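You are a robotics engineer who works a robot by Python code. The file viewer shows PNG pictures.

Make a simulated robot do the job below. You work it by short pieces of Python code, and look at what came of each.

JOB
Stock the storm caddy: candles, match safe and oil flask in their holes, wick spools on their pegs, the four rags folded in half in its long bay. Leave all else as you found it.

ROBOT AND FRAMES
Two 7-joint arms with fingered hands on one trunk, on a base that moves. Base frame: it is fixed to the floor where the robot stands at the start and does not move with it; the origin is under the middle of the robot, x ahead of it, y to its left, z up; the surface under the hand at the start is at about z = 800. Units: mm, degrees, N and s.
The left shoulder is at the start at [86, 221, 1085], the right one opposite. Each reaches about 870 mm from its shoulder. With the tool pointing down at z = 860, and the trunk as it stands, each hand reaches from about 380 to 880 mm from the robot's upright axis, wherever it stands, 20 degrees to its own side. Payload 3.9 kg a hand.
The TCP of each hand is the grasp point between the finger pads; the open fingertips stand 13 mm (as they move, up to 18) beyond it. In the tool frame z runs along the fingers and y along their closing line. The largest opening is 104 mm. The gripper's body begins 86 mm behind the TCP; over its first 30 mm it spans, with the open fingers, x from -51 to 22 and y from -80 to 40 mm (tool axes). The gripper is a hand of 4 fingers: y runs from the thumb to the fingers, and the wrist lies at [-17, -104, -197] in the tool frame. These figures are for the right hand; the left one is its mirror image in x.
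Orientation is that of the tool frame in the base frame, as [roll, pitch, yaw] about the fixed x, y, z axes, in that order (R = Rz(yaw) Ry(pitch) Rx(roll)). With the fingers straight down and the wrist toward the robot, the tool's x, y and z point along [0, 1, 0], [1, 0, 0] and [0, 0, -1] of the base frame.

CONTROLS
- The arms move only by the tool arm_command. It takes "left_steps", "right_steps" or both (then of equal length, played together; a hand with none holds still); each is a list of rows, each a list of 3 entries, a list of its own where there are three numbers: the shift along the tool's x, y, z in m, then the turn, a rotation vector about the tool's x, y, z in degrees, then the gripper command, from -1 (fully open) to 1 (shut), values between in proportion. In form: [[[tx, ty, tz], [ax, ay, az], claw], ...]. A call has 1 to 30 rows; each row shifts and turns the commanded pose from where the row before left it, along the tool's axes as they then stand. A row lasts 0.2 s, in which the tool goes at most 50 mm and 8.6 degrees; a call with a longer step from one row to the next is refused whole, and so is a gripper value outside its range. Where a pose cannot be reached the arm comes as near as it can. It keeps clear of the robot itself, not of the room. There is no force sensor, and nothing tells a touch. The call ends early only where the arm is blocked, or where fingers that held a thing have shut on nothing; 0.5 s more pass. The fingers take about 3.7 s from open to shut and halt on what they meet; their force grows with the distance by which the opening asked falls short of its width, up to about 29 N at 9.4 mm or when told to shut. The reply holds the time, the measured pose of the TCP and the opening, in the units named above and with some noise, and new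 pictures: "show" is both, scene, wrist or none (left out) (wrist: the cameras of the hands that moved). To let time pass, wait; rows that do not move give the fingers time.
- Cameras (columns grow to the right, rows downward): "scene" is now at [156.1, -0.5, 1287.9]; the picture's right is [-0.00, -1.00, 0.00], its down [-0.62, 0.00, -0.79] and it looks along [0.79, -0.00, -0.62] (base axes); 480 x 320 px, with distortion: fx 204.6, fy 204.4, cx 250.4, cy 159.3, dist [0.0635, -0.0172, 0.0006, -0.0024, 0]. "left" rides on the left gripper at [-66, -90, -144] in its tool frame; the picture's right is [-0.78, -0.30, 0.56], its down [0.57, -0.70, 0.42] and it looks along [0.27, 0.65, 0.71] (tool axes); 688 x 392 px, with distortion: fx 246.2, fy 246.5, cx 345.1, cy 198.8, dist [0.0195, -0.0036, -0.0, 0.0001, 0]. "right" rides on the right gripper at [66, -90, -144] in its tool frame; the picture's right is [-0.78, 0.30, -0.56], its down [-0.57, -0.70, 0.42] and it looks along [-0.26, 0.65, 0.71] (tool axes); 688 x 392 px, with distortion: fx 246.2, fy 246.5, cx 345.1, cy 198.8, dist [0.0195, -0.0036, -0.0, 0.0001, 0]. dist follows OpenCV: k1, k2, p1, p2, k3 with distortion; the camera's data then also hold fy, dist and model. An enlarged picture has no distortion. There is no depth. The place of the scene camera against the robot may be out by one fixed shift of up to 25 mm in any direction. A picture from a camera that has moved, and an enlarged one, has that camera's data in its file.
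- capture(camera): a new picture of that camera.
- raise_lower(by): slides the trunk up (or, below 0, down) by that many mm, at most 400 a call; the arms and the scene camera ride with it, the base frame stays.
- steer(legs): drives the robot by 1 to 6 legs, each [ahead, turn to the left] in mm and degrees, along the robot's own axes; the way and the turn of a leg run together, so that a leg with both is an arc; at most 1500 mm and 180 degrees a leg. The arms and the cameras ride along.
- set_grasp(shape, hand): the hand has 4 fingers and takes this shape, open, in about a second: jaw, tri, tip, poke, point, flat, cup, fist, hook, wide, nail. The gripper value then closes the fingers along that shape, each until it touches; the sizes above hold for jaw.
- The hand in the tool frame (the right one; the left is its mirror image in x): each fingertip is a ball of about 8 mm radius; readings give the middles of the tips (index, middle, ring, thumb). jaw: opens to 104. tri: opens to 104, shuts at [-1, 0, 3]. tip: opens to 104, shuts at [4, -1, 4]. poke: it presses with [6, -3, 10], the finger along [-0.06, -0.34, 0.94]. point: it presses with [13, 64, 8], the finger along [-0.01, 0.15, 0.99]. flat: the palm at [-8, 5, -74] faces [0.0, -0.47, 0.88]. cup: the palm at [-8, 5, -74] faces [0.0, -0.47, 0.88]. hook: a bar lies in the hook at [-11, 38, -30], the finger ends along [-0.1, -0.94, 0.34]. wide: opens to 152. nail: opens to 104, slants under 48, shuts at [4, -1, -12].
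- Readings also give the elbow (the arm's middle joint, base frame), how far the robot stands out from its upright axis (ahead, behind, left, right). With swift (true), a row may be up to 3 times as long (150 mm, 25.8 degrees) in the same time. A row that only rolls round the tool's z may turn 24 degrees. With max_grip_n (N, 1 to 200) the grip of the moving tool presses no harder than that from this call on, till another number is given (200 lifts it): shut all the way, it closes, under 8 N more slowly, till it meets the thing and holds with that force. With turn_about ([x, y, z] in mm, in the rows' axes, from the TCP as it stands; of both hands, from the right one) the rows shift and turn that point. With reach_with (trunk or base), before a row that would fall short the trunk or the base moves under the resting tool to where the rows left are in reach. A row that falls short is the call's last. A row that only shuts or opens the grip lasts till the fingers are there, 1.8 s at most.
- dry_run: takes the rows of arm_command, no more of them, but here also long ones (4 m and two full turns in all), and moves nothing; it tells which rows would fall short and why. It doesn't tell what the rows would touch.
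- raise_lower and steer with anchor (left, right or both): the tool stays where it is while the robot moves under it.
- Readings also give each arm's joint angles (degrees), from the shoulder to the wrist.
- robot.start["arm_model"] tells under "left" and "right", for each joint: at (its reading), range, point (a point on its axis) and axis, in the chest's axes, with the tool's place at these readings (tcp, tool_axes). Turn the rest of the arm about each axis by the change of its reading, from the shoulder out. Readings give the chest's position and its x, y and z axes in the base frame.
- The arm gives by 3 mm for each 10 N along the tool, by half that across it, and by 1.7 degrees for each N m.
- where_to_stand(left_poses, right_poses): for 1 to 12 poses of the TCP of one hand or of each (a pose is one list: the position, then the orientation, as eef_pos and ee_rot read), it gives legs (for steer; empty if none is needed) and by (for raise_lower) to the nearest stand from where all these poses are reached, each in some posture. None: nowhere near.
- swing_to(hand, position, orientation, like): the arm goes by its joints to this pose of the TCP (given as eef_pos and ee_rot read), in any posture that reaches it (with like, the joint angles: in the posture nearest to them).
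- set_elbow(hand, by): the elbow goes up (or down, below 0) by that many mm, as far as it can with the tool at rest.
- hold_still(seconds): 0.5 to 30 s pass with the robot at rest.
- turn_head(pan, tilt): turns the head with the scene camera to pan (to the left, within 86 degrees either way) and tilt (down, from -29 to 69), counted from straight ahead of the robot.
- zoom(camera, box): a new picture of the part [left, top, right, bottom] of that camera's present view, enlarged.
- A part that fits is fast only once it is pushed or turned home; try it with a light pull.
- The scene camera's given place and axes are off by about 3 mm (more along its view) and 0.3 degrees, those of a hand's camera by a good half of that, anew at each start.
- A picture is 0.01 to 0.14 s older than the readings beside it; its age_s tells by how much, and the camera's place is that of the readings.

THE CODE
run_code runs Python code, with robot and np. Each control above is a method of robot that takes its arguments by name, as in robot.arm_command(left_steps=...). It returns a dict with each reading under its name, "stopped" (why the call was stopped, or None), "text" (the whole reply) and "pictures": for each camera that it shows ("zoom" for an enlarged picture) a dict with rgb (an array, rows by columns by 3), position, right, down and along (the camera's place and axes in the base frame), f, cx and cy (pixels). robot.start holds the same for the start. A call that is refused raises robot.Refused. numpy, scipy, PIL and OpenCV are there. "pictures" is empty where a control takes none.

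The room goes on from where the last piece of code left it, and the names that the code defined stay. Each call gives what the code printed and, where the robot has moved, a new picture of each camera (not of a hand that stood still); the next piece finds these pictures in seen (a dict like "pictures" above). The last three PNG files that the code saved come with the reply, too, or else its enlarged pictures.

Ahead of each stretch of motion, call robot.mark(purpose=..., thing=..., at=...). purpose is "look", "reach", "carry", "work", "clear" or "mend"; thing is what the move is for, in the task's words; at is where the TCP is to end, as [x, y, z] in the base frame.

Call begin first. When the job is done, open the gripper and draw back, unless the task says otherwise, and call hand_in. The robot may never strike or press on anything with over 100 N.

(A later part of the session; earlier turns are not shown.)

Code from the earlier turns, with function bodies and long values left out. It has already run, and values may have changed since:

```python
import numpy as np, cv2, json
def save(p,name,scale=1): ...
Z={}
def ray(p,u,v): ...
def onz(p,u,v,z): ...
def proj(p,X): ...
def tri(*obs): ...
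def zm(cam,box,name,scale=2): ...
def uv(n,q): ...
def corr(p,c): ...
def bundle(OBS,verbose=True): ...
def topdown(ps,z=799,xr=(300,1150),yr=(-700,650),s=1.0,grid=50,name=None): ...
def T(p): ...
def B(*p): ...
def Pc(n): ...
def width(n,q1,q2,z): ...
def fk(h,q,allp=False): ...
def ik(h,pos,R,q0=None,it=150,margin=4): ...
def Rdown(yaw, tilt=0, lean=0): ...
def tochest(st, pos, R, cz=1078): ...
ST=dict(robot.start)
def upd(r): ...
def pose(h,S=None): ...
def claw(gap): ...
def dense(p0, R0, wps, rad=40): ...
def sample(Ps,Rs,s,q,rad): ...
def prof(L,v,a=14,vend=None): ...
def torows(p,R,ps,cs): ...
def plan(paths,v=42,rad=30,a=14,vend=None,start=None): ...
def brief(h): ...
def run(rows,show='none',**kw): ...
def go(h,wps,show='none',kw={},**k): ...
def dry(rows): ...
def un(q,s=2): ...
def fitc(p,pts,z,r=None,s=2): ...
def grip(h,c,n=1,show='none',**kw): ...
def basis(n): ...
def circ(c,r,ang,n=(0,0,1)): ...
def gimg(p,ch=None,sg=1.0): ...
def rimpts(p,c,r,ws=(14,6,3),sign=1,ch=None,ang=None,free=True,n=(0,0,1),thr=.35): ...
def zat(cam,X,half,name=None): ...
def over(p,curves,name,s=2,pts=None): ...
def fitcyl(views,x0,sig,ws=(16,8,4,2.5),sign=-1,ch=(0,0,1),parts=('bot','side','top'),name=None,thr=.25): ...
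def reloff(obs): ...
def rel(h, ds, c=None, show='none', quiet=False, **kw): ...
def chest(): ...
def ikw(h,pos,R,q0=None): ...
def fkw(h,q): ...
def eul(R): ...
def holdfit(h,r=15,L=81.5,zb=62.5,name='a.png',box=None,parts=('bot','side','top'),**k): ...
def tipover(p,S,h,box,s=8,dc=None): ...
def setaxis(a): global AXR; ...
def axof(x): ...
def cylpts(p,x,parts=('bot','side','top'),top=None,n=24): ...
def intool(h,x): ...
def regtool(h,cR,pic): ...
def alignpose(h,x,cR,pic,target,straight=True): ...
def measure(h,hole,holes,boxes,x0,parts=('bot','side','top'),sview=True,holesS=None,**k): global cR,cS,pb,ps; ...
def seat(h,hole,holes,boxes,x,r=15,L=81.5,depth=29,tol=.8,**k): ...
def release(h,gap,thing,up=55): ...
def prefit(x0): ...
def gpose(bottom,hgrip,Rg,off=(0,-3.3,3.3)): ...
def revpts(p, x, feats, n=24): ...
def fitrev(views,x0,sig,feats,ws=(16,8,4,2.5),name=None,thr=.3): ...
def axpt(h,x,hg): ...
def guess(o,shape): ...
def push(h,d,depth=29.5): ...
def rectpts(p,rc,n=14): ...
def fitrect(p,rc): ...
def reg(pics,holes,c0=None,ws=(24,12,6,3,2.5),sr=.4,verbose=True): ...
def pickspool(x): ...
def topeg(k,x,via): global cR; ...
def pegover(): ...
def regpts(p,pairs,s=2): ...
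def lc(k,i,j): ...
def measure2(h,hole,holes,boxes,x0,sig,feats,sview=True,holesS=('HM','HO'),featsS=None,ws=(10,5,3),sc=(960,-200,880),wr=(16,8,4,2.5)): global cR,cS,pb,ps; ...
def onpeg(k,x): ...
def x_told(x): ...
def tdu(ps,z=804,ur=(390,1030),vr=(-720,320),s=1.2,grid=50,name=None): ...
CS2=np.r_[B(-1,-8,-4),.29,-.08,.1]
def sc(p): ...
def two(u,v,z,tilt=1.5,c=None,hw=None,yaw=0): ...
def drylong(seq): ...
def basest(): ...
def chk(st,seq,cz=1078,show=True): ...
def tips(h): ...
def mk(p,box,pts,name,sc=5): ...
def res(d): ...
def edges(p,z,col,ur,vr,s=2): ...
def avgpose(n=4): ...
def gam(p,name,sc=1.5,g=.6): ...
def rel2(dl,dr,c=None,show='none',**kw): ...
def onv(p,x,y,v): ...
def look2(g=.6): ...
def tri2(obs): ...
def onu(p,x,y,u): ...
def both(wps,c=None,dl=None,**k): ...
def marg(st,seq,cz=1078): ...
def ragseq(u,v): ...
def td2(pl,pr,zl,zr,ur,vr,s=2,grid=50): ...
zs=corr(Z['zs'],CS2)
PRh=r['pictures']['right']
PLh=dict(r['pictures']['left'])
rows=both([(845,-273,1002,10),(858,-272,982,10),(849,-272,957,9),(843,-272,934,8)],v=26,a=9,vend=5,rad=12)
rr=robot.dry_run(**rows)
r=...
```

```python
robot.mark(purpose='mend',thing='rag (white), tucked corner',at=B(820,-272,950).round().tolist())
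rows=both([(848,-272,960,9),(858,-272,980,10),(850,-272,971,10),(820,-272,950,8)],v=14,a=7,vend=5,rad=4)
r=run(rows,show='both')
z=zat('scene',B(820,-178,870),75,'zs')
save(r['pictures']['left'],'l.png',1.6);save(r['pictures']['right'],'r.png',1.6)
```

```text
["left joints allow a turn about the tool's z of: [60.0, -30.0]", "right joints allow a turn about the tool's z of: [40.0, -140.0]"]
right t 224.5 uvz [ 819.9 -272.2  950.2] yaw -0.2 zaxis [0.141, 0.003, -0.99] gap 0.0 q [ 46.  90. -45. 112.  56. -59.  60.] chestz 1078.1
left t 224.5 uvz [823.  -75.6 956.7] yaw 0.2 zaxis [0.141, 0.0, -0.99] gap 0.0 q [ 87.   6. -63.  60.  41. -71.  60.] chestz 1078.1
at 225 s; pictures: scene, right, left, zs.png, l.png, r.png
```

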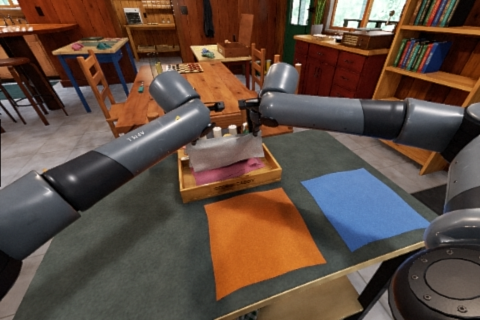

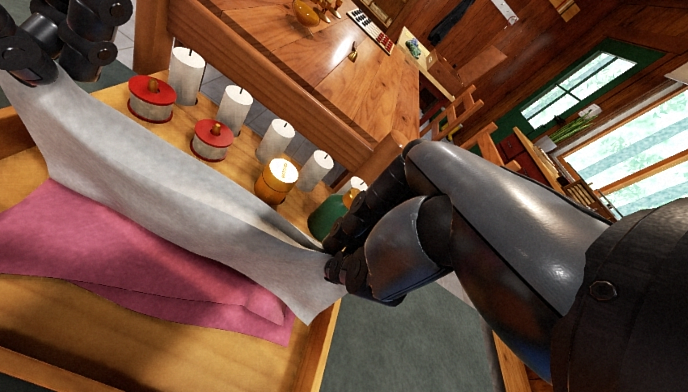

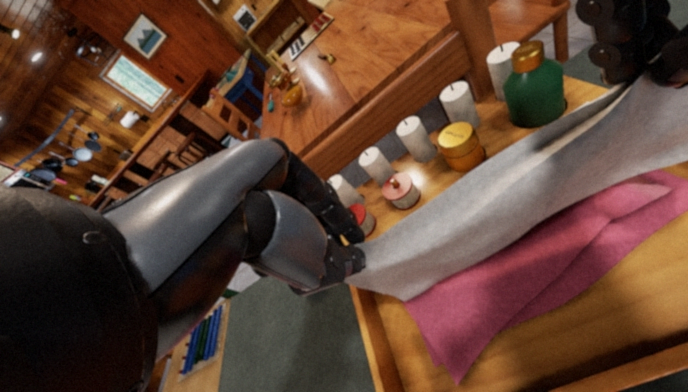

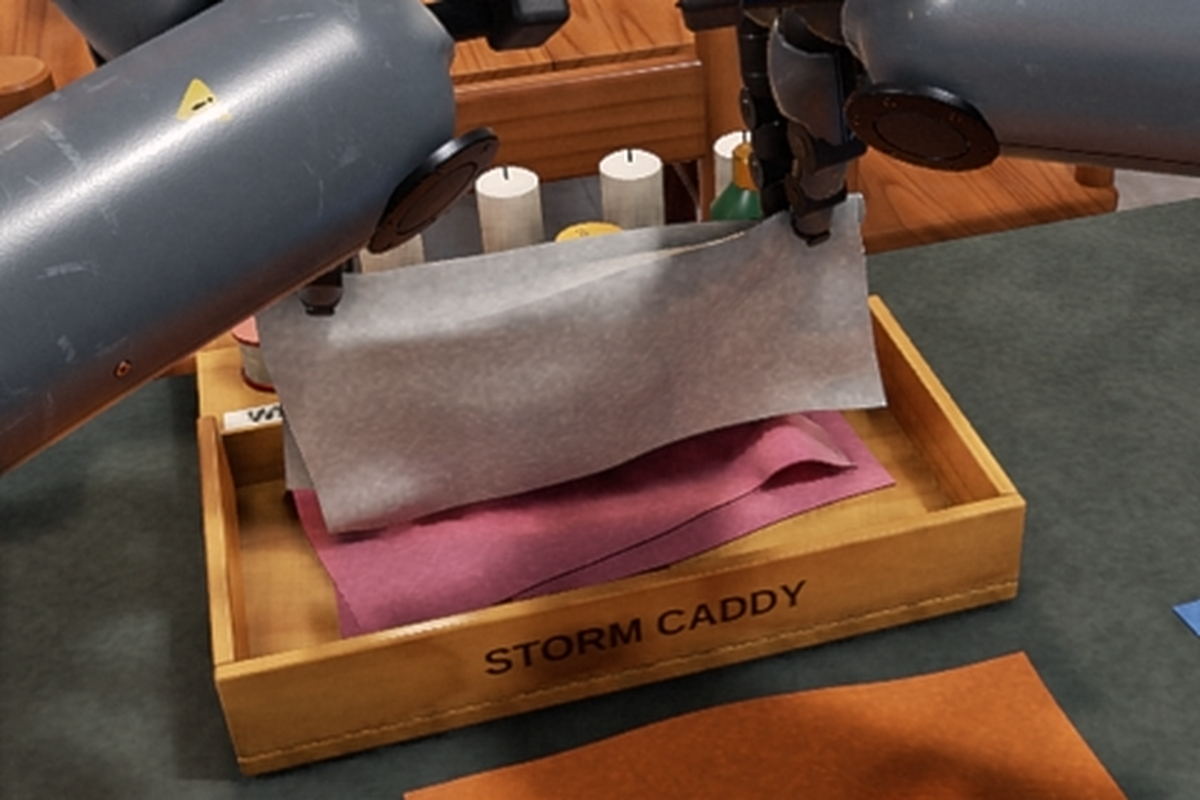

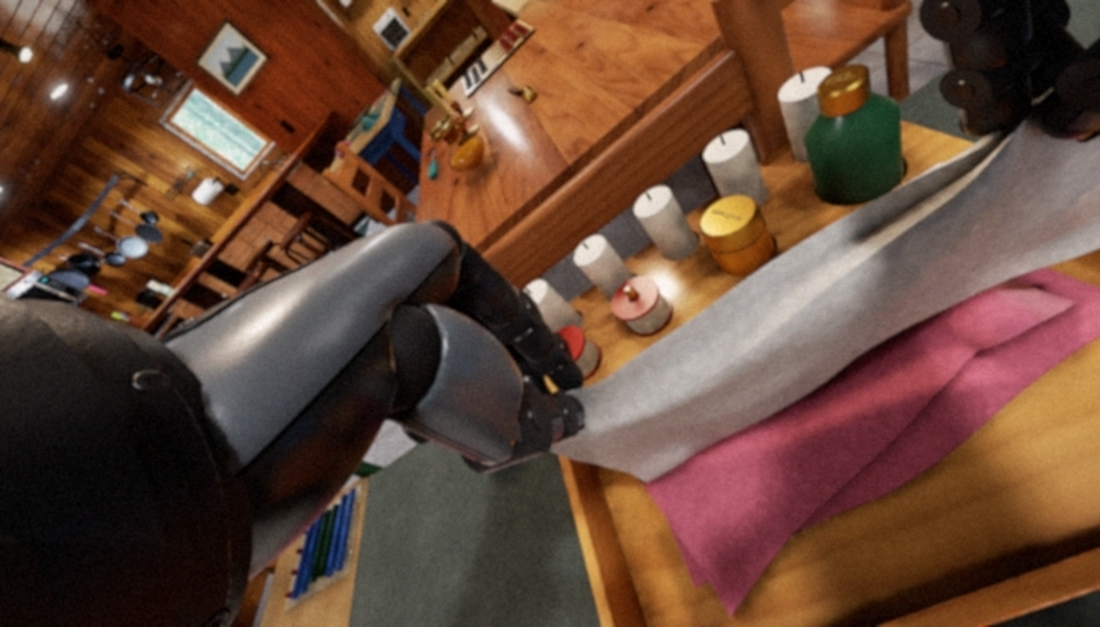

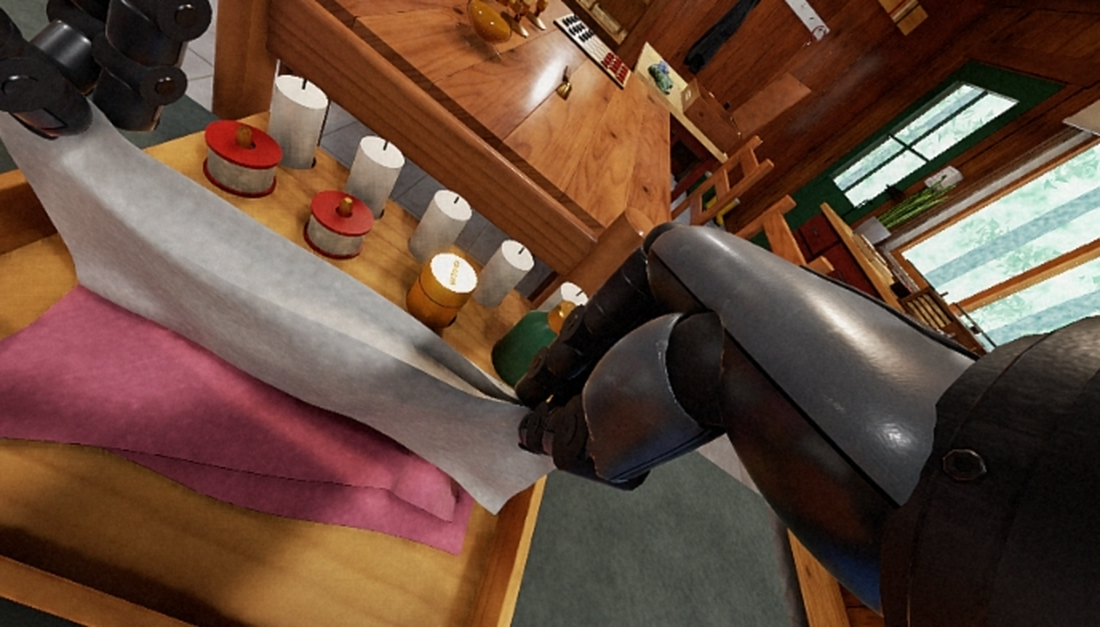

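```python
zs=corr(Z['zs'],CS2);PRh=r['pictures']['right'];PLh=dict(r['pictures']['left']);PLh['position']=np.array(PLh['position'])-B(3,7,7)
print('near right',tri2([(zs,886/2.5,406/2.5),(PRh,497/1.6,514/1.6)]))
print('belly left',tri2([(zs,330/2.5,531/2.5),(PRh,78/1.6,284/1.6)]))
print('far left',[onu(zs,287/2.5,489/2.5,u).round() for u in(820,835,850)])
```

```text
near right (array([ 810.4, -315. ,  842.3]), [0.9, 0.9])
belly left (array([820.2, -66.1, 827.1]), [0.2, 0.2])
far left [array([820., -53., 853.]), array([835., -52., 842.]), array([850., -52., 831.])]
at 225 s; pictures: none, as the robot has not moved
```

```python
robot.mark(purpose='carry',thing='rag (white)',at=B(760,-271,851).round().tolist())
wr=[(848,-271,928,16),(815,-271,907,13),(782,-271,879,7),(760,-271,851,0)]
wl=[(844,-74,936,8),(816,-74,914,7),(785,-74,886,4),(763,-74,858,0)]
rows=plan({'right':[(B(*w[:3]),Rdown(0,w[3])) for w in wr],'left':[(B(*w[:3]),Rdown(0,w[3])) for w in wl]},v=15,a=7,vend=5,rad=5)
dry(rows)
r=run(rows,show='both')
z=zat('scene',B(800,-178,850),75,'zs')
save(r['pictures']['left'],'l.png',1.6);save(r['pictures']['right'],'r.png',1.6)
```

```text
13 rows: every row is in reach
left fingertips at the last pose, as now bent (base frame): [[761.0, 134.0, 853.0], [755.0, 151.0, 854.0], [741.0, 166.0, 922.0], [744.0, 136.0, 856.0]]
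right fingertips at the last pose, as now bent (base frame): [[805.0, -44.0, 847.0], [812.0, -61.0, 846.0], [810.0, -81.0, 915.0], [793.0, -57.0, 848.0]]
["left joints allow a turn about the tool's z of: [80.0, -40.0]", "right joints allow a turn about the tool's z of: [40.0, -210.0]"]
right t 227.9 uvz [ 759.5 -271.   850.8] yaw -0.0 zaxis [-0.0, -0.002, -1.0] gap 0.0 q [ 35.  92. -47. 119.  53. -56.  66.] chestz 1077.6
left t 227.9 uvz [762.7 -74.3 858.1] yaw 0.2 zaxis [-0.002, -0.0, -1.0] gap 0.0 q [ 76.   9. -67.  73.  40. -75.  65.] chestz 1077.6
at 228 s; pictures: scene, right, left, zs.png, l.png, r.png
```

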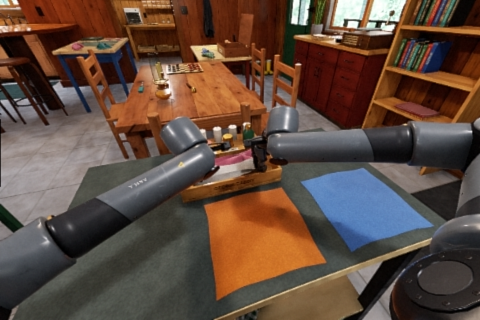

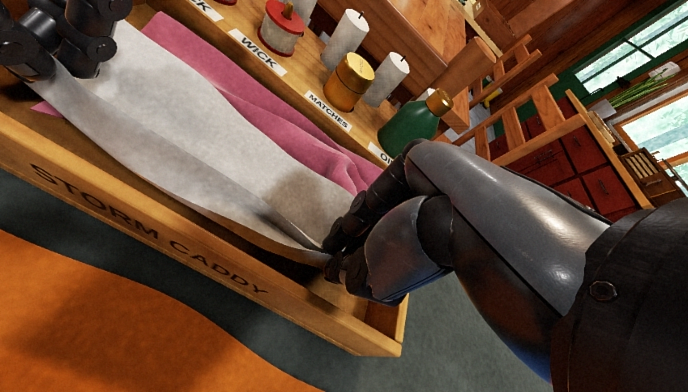

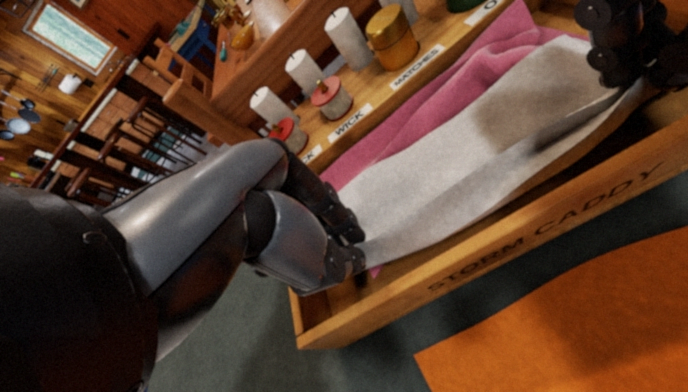

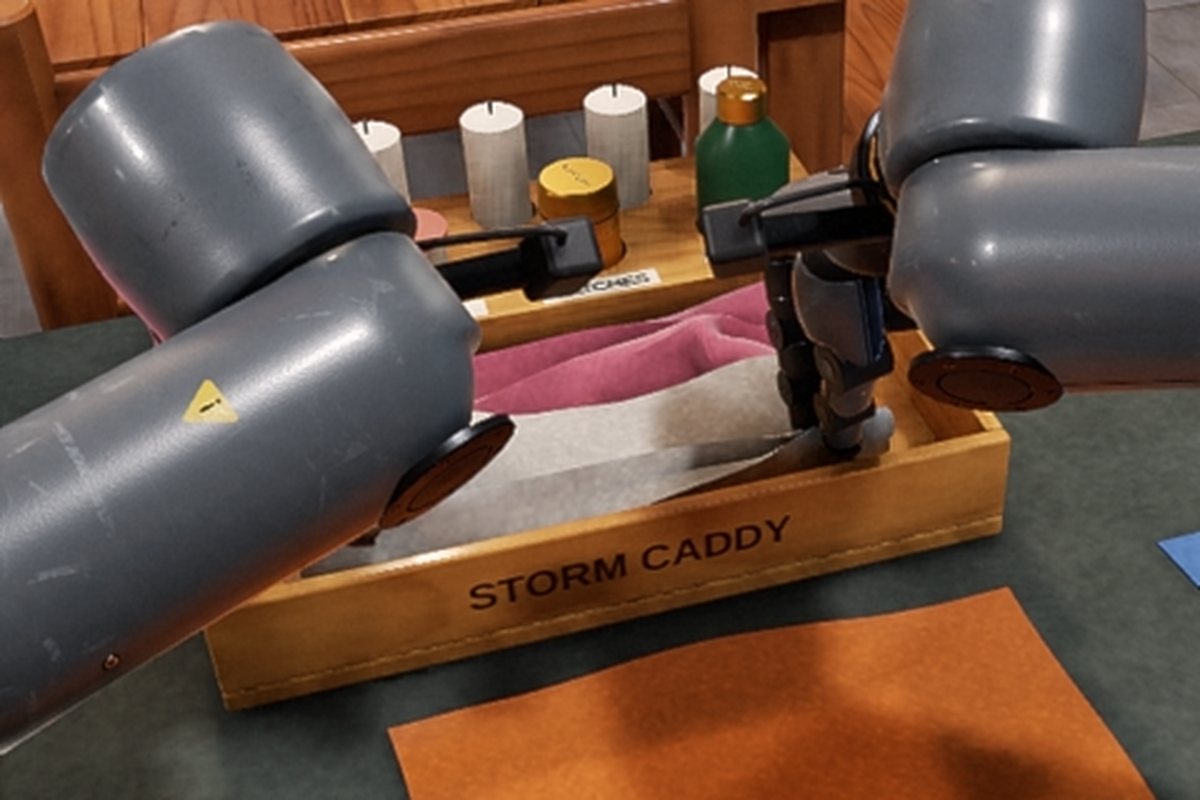

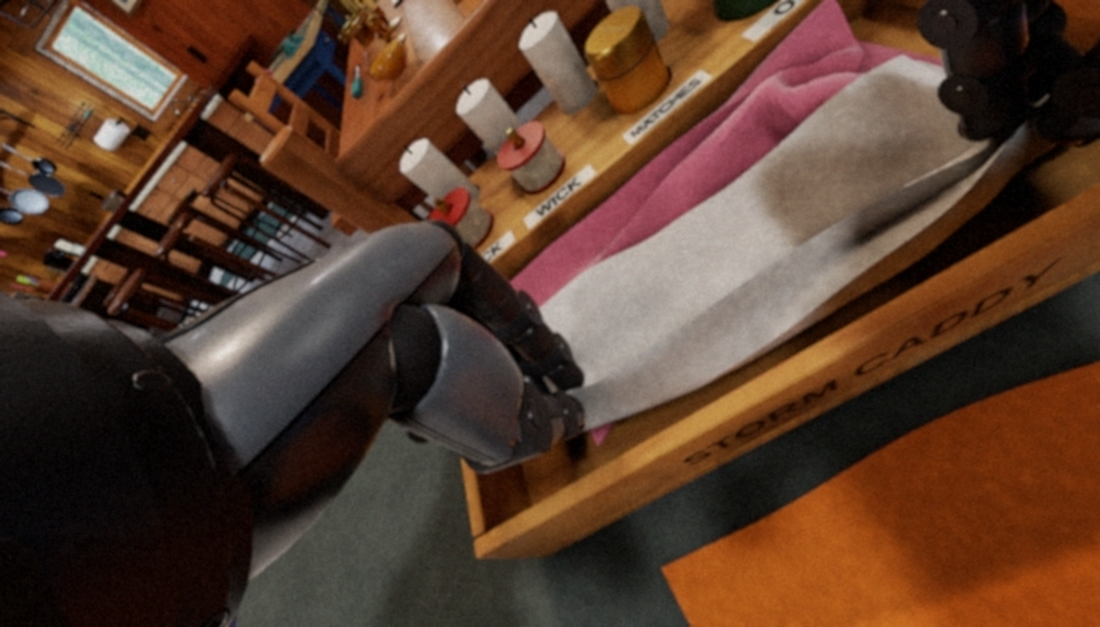

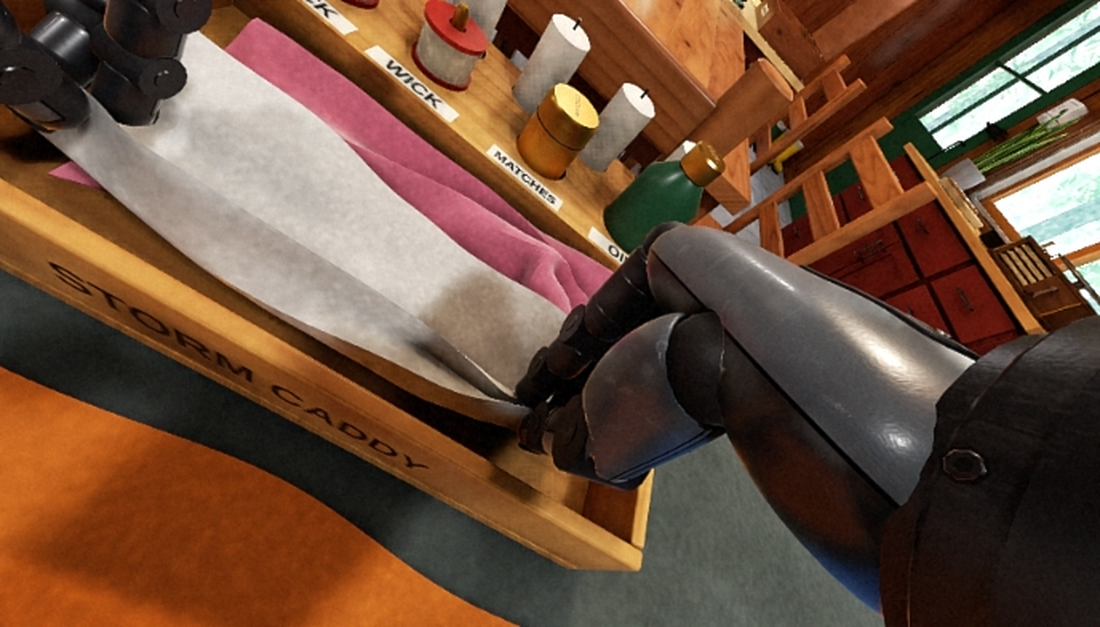

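```python
robot.mark(purpose='clear',thing='rag (white)',at=B(750,-271,935).round().tolist())
c=claw(24)
r=rel2([(1.5,0,1),(1.5,0,1),(1.5,0,1),(0,0,1),(0,0,2),(0,0,8),(-2,0,16),(-4,0,22),(-5,0,20),(-3,0,10)],[(1.5,0,1),(1.5,0,1),(1.5,0,1),(0,0,1),(0,0,2),(0,0,8),(-2,0,16),(-4,0,22),(-5,0,20),(-3,0,10)],c=c,show='both')
z=zat('scene',B(800,-178,850),70,'zs')
PRb=r['pictures']['right'];PLb=r['pictures']['left']
td2(PLb,PRb,832,825,(700,920),(-350,-10),s=2.2,grid=20)
save(PRb,'r.png',1.6)
```

```text
["left joints allow a turn about the tool's z of: [90.0, -30.0]", "right joints allow a turn about the tool's z of: [40.0, -210.0]"]
left t 230.5 uvz [753.8 -73.8 940.4] yaw 0.2 zaxis [-0.002, -0.0, -1.0] gap 23.5 q [ 82.  12. -62.  77.  45. -83.  64.] chestz 1078.1
right t 230.5 uvz [ 750.3 -271.4  932.6] yaw -0.1 zaxis [-0.0, -0.002, -1.0] gap 25.4 q [ 42.  99. -42. 123.  66. -61.  62.] chestz 1078.1
at 231 s; pictures: scene, right, left, zs.png, td.png, r.png
```

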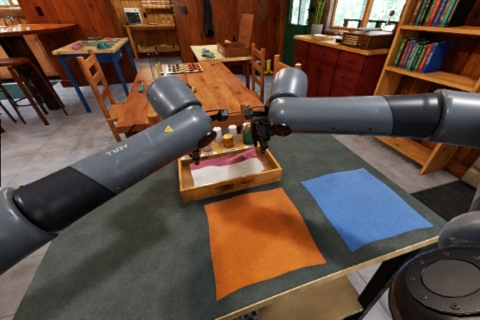

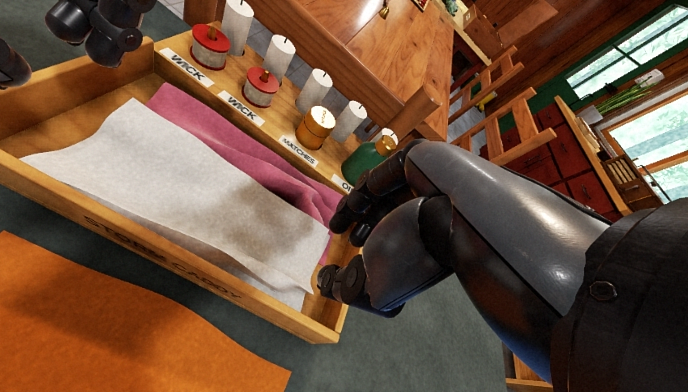

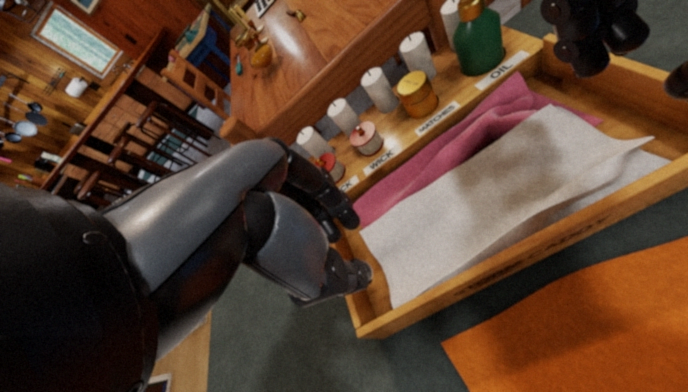

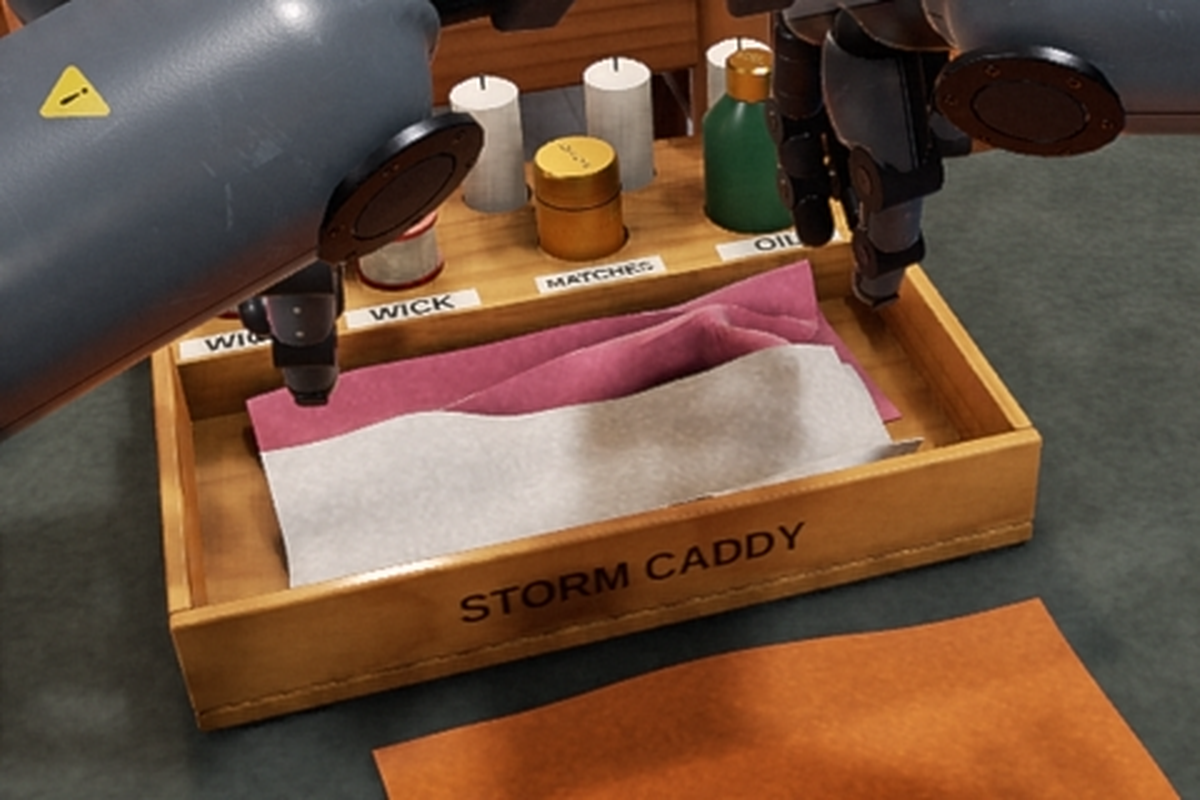

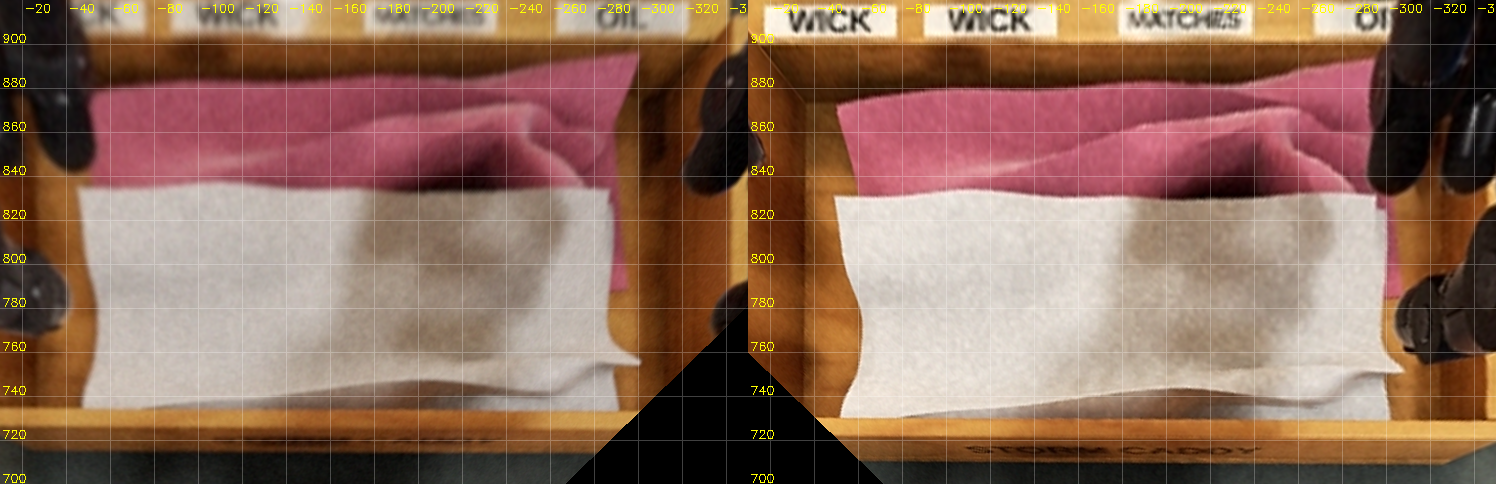

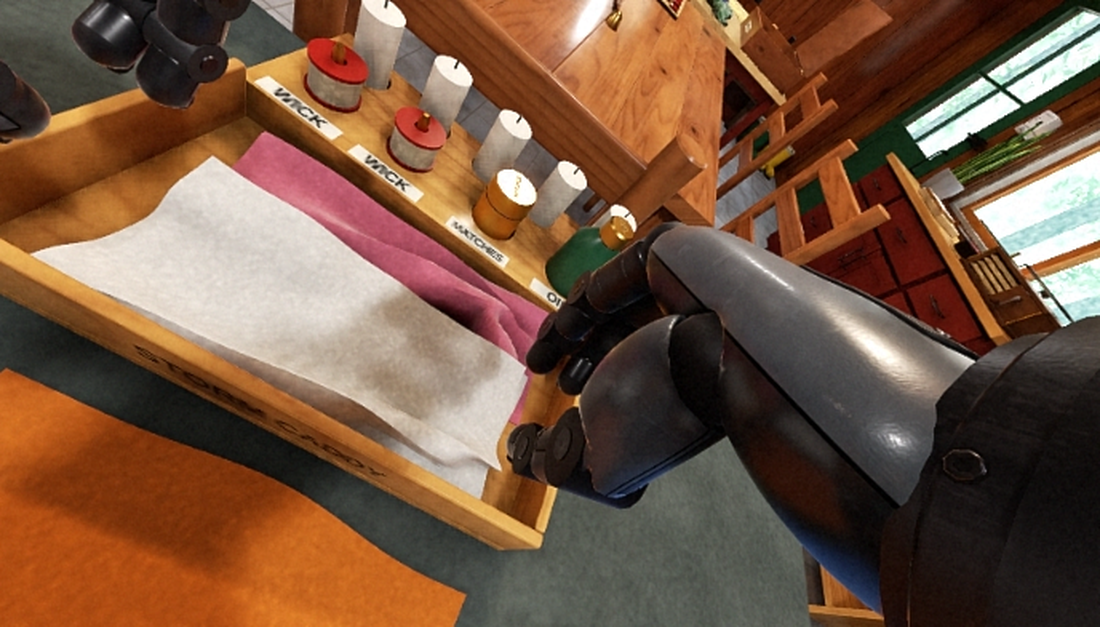

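```python
zr=zat('right',B(790,-65,825),80,'zr');zl=zat('left',B(785,-60,832),80,'zl')
z=zat('scene',B(800,-65,828),22,'zs2')
zs=corr(Z['zs'],CS2)
print('top-left corner',tri2([(zs,261/2.5,452/2.5),(PRb,213/1.6,156/1.6)]))
```

```text
top-left corner (array([824.5, -55.6, 834.5]), [0.1, 0.1])
at 231 s; pictures: zr.png, zl.png, zs2.png
```

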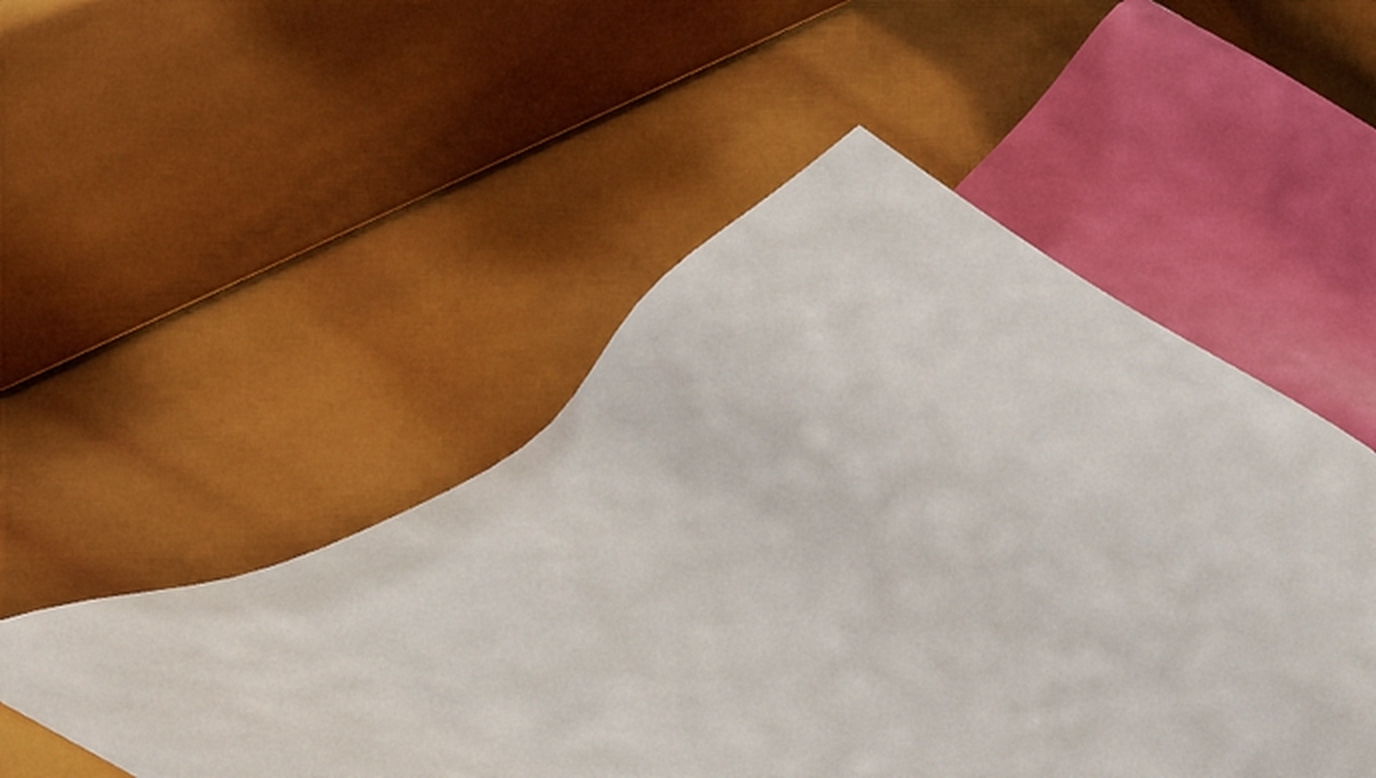

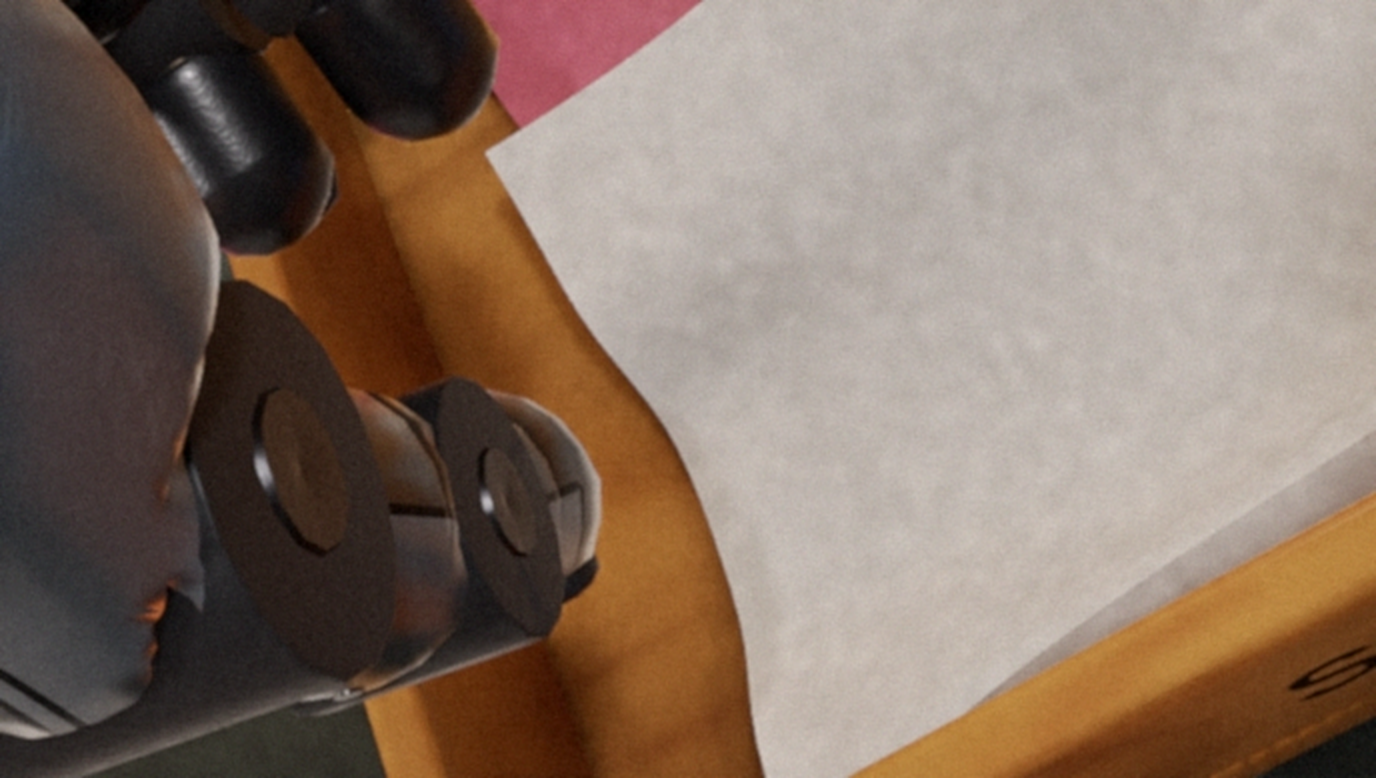

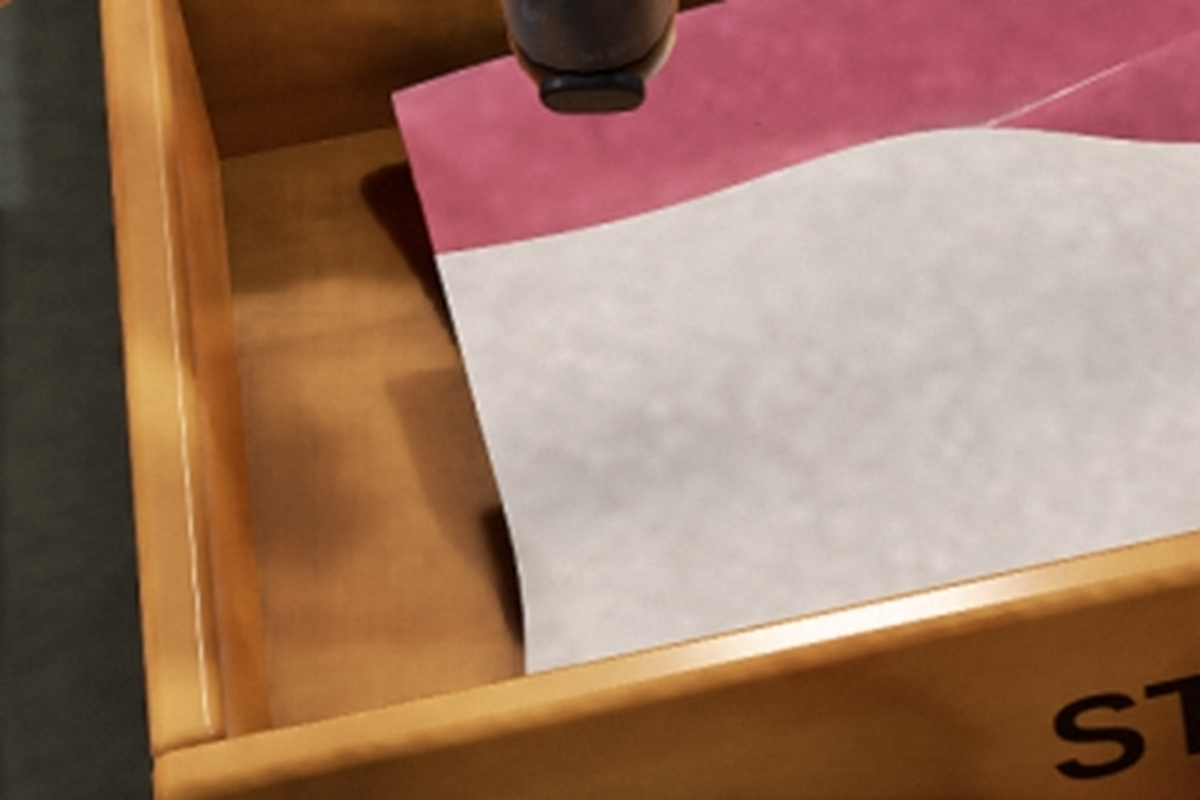

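```python
b=basest()
bay=[two(736,-178,1000,1),two(736,-178,950,1),two(850,-178,855,8),two(858,-178,985,10)]
for h in(0,-3,-6,-9,-12,-15):
    print(h,'orange',marg((b[0],b[1],h),ragseq(563,-197)),'\n    blue',marg((b[0],b[1],h),ragseq(563,-517)),'\n    bay',marg((b[0],b[1],h),bay))
ps=sc(robot.capture(camera='scene')['pictures']['scene'])
zo=corr(zat('scene',B(563,-197,804),85),CS2);zb=corr(zat('scene',B(563,-517,804),85),CS2)
for nm,p,vr,vs in(('orange',zo,(-350,-45),(-99,-135,-197,-260,-295)),('blue',zb,(-680,-360),(-419,-455,-517,-580,-615))):
    ue,ve=edges(p,804,nm,(410,708),vr)
    print(nm,'u',[(v,*map(float,ue(v))) for v in vs],'\n   v',[(u,*map(float,ve(u))) for u in(470,520,565,610,660)])
tdu([zo,zb],ur=(400,740),vr=(-700,-30),s=1.8,name='td_s.png');
```

```text
0 orange left e0 q4 122..129 q6 -113 | right e14 q4 139..142 q6 -113 
    blue left e17 q4 38..56 q6 -81 | right e0 q4 102..111 q6 -84 
    bay left e0 q4 69..97 q6 -101 | right e0 q4 86..113 q6 -95
-3 orange left e0 q4 125..132 q6 -113 | right e4 q4 136..142 q6 -113 
    blue left e4 q4 40..55 q6 -88 | right e0 q4 101..110 q6 -82 
    bay left e0 q4 73..100 q6 -103 | right e0 q4 83..110 q6 -94
-6 orange left e0 q4 128..134 q6 -113 | right e0 q4 134..142 q6 -112 
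    blue left e0 q4 45..56 q6 -95 | right e0 q4 100..109 q6 -81 
    bay left e0 q4 77..104 q6 -104 | right e0 q4 79..107 q6 -93
-9 orange left e0 q4 131..137 q6 -113 | right e0 q4 133..142 q6 -104 
    blue left e0 q4 48..58 q6 -101 | right e0 q4 99..108 q6 -80 
    bay left e0 q4 81..107 q6 -106 | right e0 q4 75..104 q6 -92
-12 orange left e0 q4 133..140 q6 -113 | right e0 q4 131..140 q6 -100 
    blue left e0 q4 54..63 q6 -104 | right e0 q4 97..106 q6 -81 
    bay left e0 q4 85..110 q6 -107 | right e0 q4 71..101 q6 -91
-15 orange left e2 q4 136..142 q6 -113 | right e0 q4 129..137 q6 -99 
    blue left e0 q4 59..67 q6 -107 | right e0 q4 96..105 q6 -82 
    bay left e0 q4 89..112 q6 -109 | right e0 q4 66..98 q6 -90
orange u [(-99, 451.8, 688.2), (-135, 440.8, 688.2), (-197, 437.8, 692.8), (-260, 437.2, 684.2), (-295, 433.2, 681.8)] 
   v [(470, -317.8, -70.8), (520, -323.8, -71.8), (565, -327.8, -73.8), (610, -326.8, -78.8), (660, -323.8, -77.2)]
blue u [(-419, 438.2, 688.2), (-455, 440.2, 688.8), (-517, 436.8, 693.2), (-580, 436.2, 686.2), (-615, 431.2, 682.8)] 
   v [(470, -639.2, -390.8), (520, -644.8, -391.2), (565, -650.2, -392.8), (610, -649.2, -397.2), (660, -647.8, -397.2)]
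at 231 s; pictures: td_s.png
```

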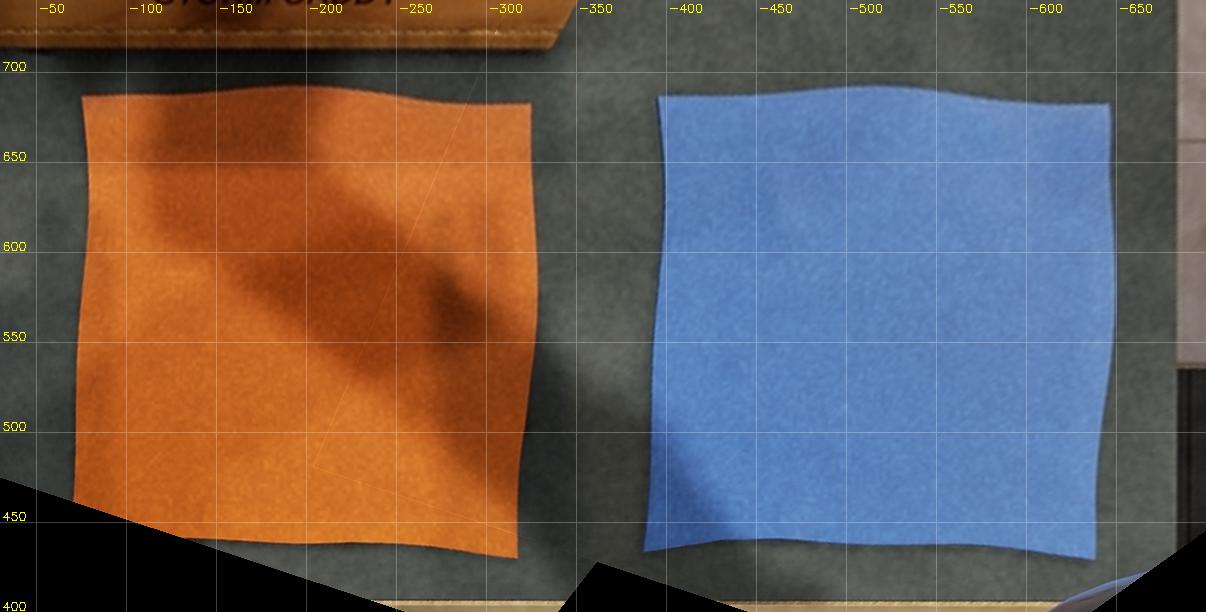

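```python
robot.mark(purpose='reach',thing='rag (orange)',at=pose('right')[0].round().tolist())
r=upd(robot.steer(legs=[[0,-25]],anchor='both'));print(r['stopped'],basest());brief('left');brief('right')
r=upd(robot.turn_head(pan=-10,tilt=38))
robot.mark(purpose='reach',thing='rag (orange)',at=B(560,-298,876).round().tolist())
c=claw(62)
rows=plan({'right':[(B(640,-288,925),Rdown(0,0),c),(B(560,-298,876),Rdown(0,0),c)],'left':[(B(644,-90,930),Rdown(0,0),c),(B(567,-99,880),Rdown(0,0),c)]},v=30,a=10)
rr=robot.dry_run(**rows);print(rr['text'])
if 'every row' in rr['text']:
    r=run(rows,show='both')
    PLo=r['pictures']['left'];PRo=r['pictures']['right']
    td2(PLo,PRo,804,804,(410,730),(-375,-25))
```

```text
None (np.float64(110.97665403888283), np.float64(-54.500571174384156), -10.6)
left t 234.8 uvz [753.7 -71.4 940.3] yaw -0.0 zaxis [-0.002, -0.005, -1.0] gap 23.5 q [ 63.  46. -50. 107.  44. -94.  72.] chestz 1077.3
right t 234.8 uvz [ 751.9 -267.8  932.5] yaw 0.5 zaxis [-0.002, -0.0, -1.0] gap 25.4 q [ 68.  51. -57. 100.  56. -74.  51.] chestz 1077.3
every row is in reach
left fingertips at the last pose, as now bent (base frame): [[594.0, 58.0, 876.0], [588.0, 77.0, 876.0], [557.0, 88.0, 934.0], [552.0, 55.0, 877.0]]
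right fingertips at the last pose, as now bent (base frame): [[637.0, -118.0, 872.0], [642.0, -137.0, 872.0], [622.0, -163.0, 931.0], [600.0, -138.0, 873.0]]
["left joints allow a turn about the tool's z of: [270.0, -60.0]", "right joints allow a turn about the tool's z of: [40.0, -230.0]"]
right t 238.5 uvz [ 559.2 -296.8  876.3] yaw 0.2 zaxis [-0.002, 0.002, -1.0] gap 61.2 q [ 43.  82. -50. 143.  48. -69.  67.] chestz 1077.1
left t 238.5 uvz [566.7 -98.4 880.2] yaw -0.0 zaxis [-0.0, 0.0, -1.0] gap 61.9 q [  53.   44.  -60.  137.   33. -111.   96.] chestz 1077.1
at 238 s; pictures: scene, right, left, td.png
```

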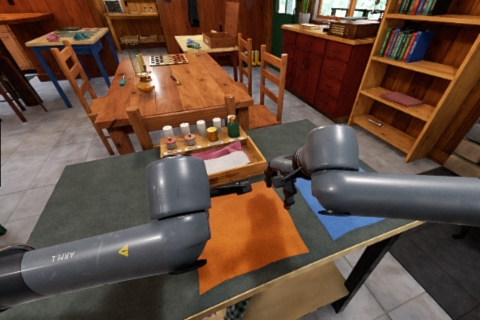

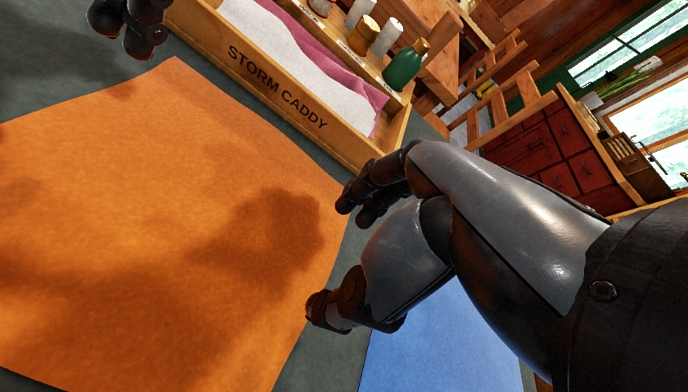

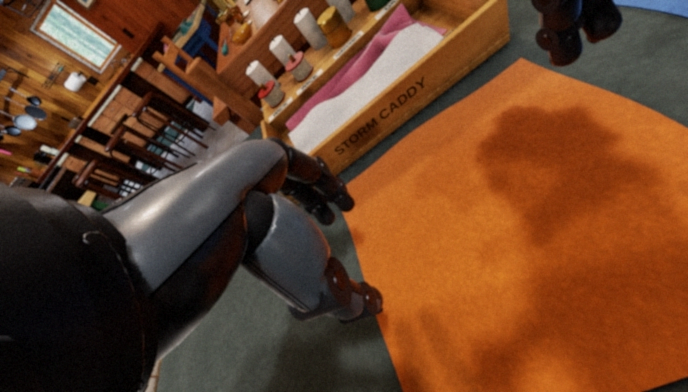

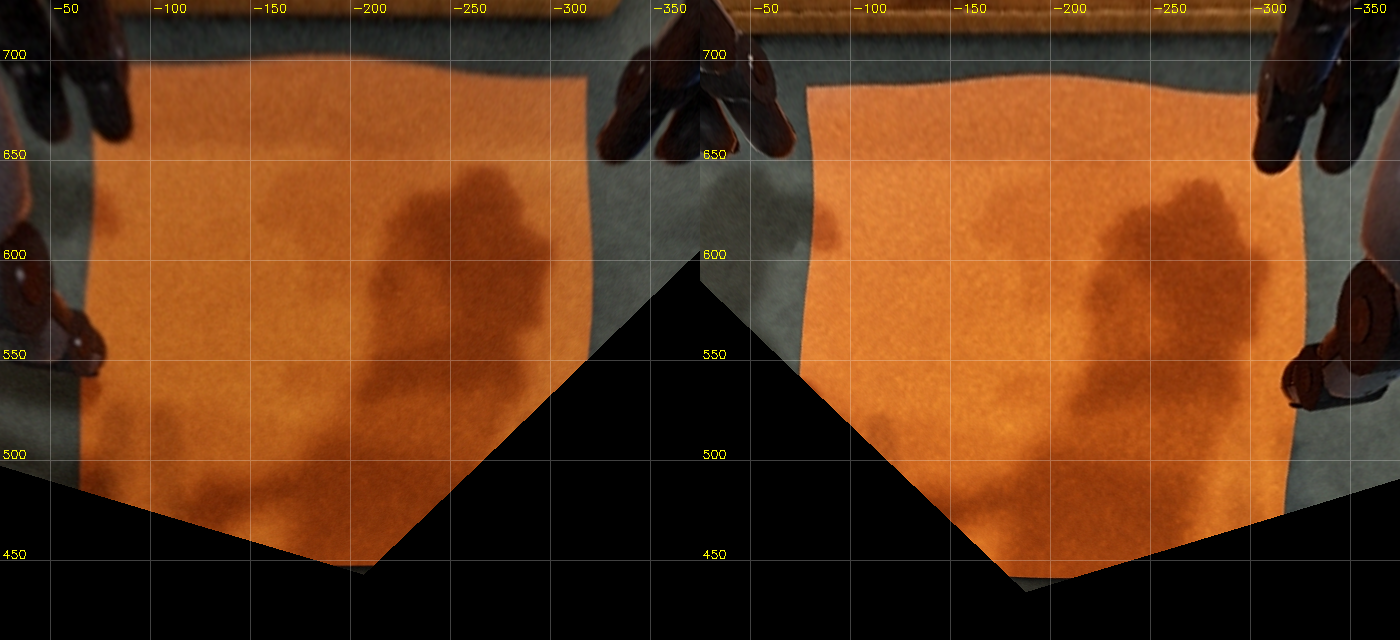

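```python
robot.mark(purpose='reach',thing='rag (orange)',at=B(561.5,-300,810).round().tolist())
c=claw(74)
rows=plan({'right':[(B(562,-300,810.3),Rdown(0,.3),c)],'left':[(B(574,-97,814),Rdown(0,.3),c)]},v=22,a=10,vend=3)
r=run(rows,show='none')
print(ST['left_fingertips'],ST['right_fingertips'])
look2(g=.8)
```

```text
["left joints allow a turn about the tool's z of: [270.0, -60.0]", "right joints allow a turn about the tool's z of: [50.0, -230.0]"]
right t 240.6 uvz [ 562.7 -300.5  811.5] yaw -0.2 zaxis [0.007, -0.004, -1.0] gap 72.7 q [ 36.  77. -56. 138.  34. -65.  69.] chestz 1077.6
left t 240.6 uvz [574.1 -97.3 815.4] yaw 0.1 zaxis [0.01, -0.003, -1.0] gap 74.4 q [  48.   45.  -69.  133.   23. -102.   97.] chestz 1077.6
[[-11.5, 45.7, 4.6], [10.5, 43.2, 3.8], [30.0, -7.5, -54.2], [0.2, -45.7, 2.6]] [[10.5, 45.5, 4.5], [-11.4, 43.7, 4.2], [-30.1, -6.7, -55.0], [0.3, -46.7, 2.4]]
at 241 s; pictures: scene, right, left, a.png, b.png
```

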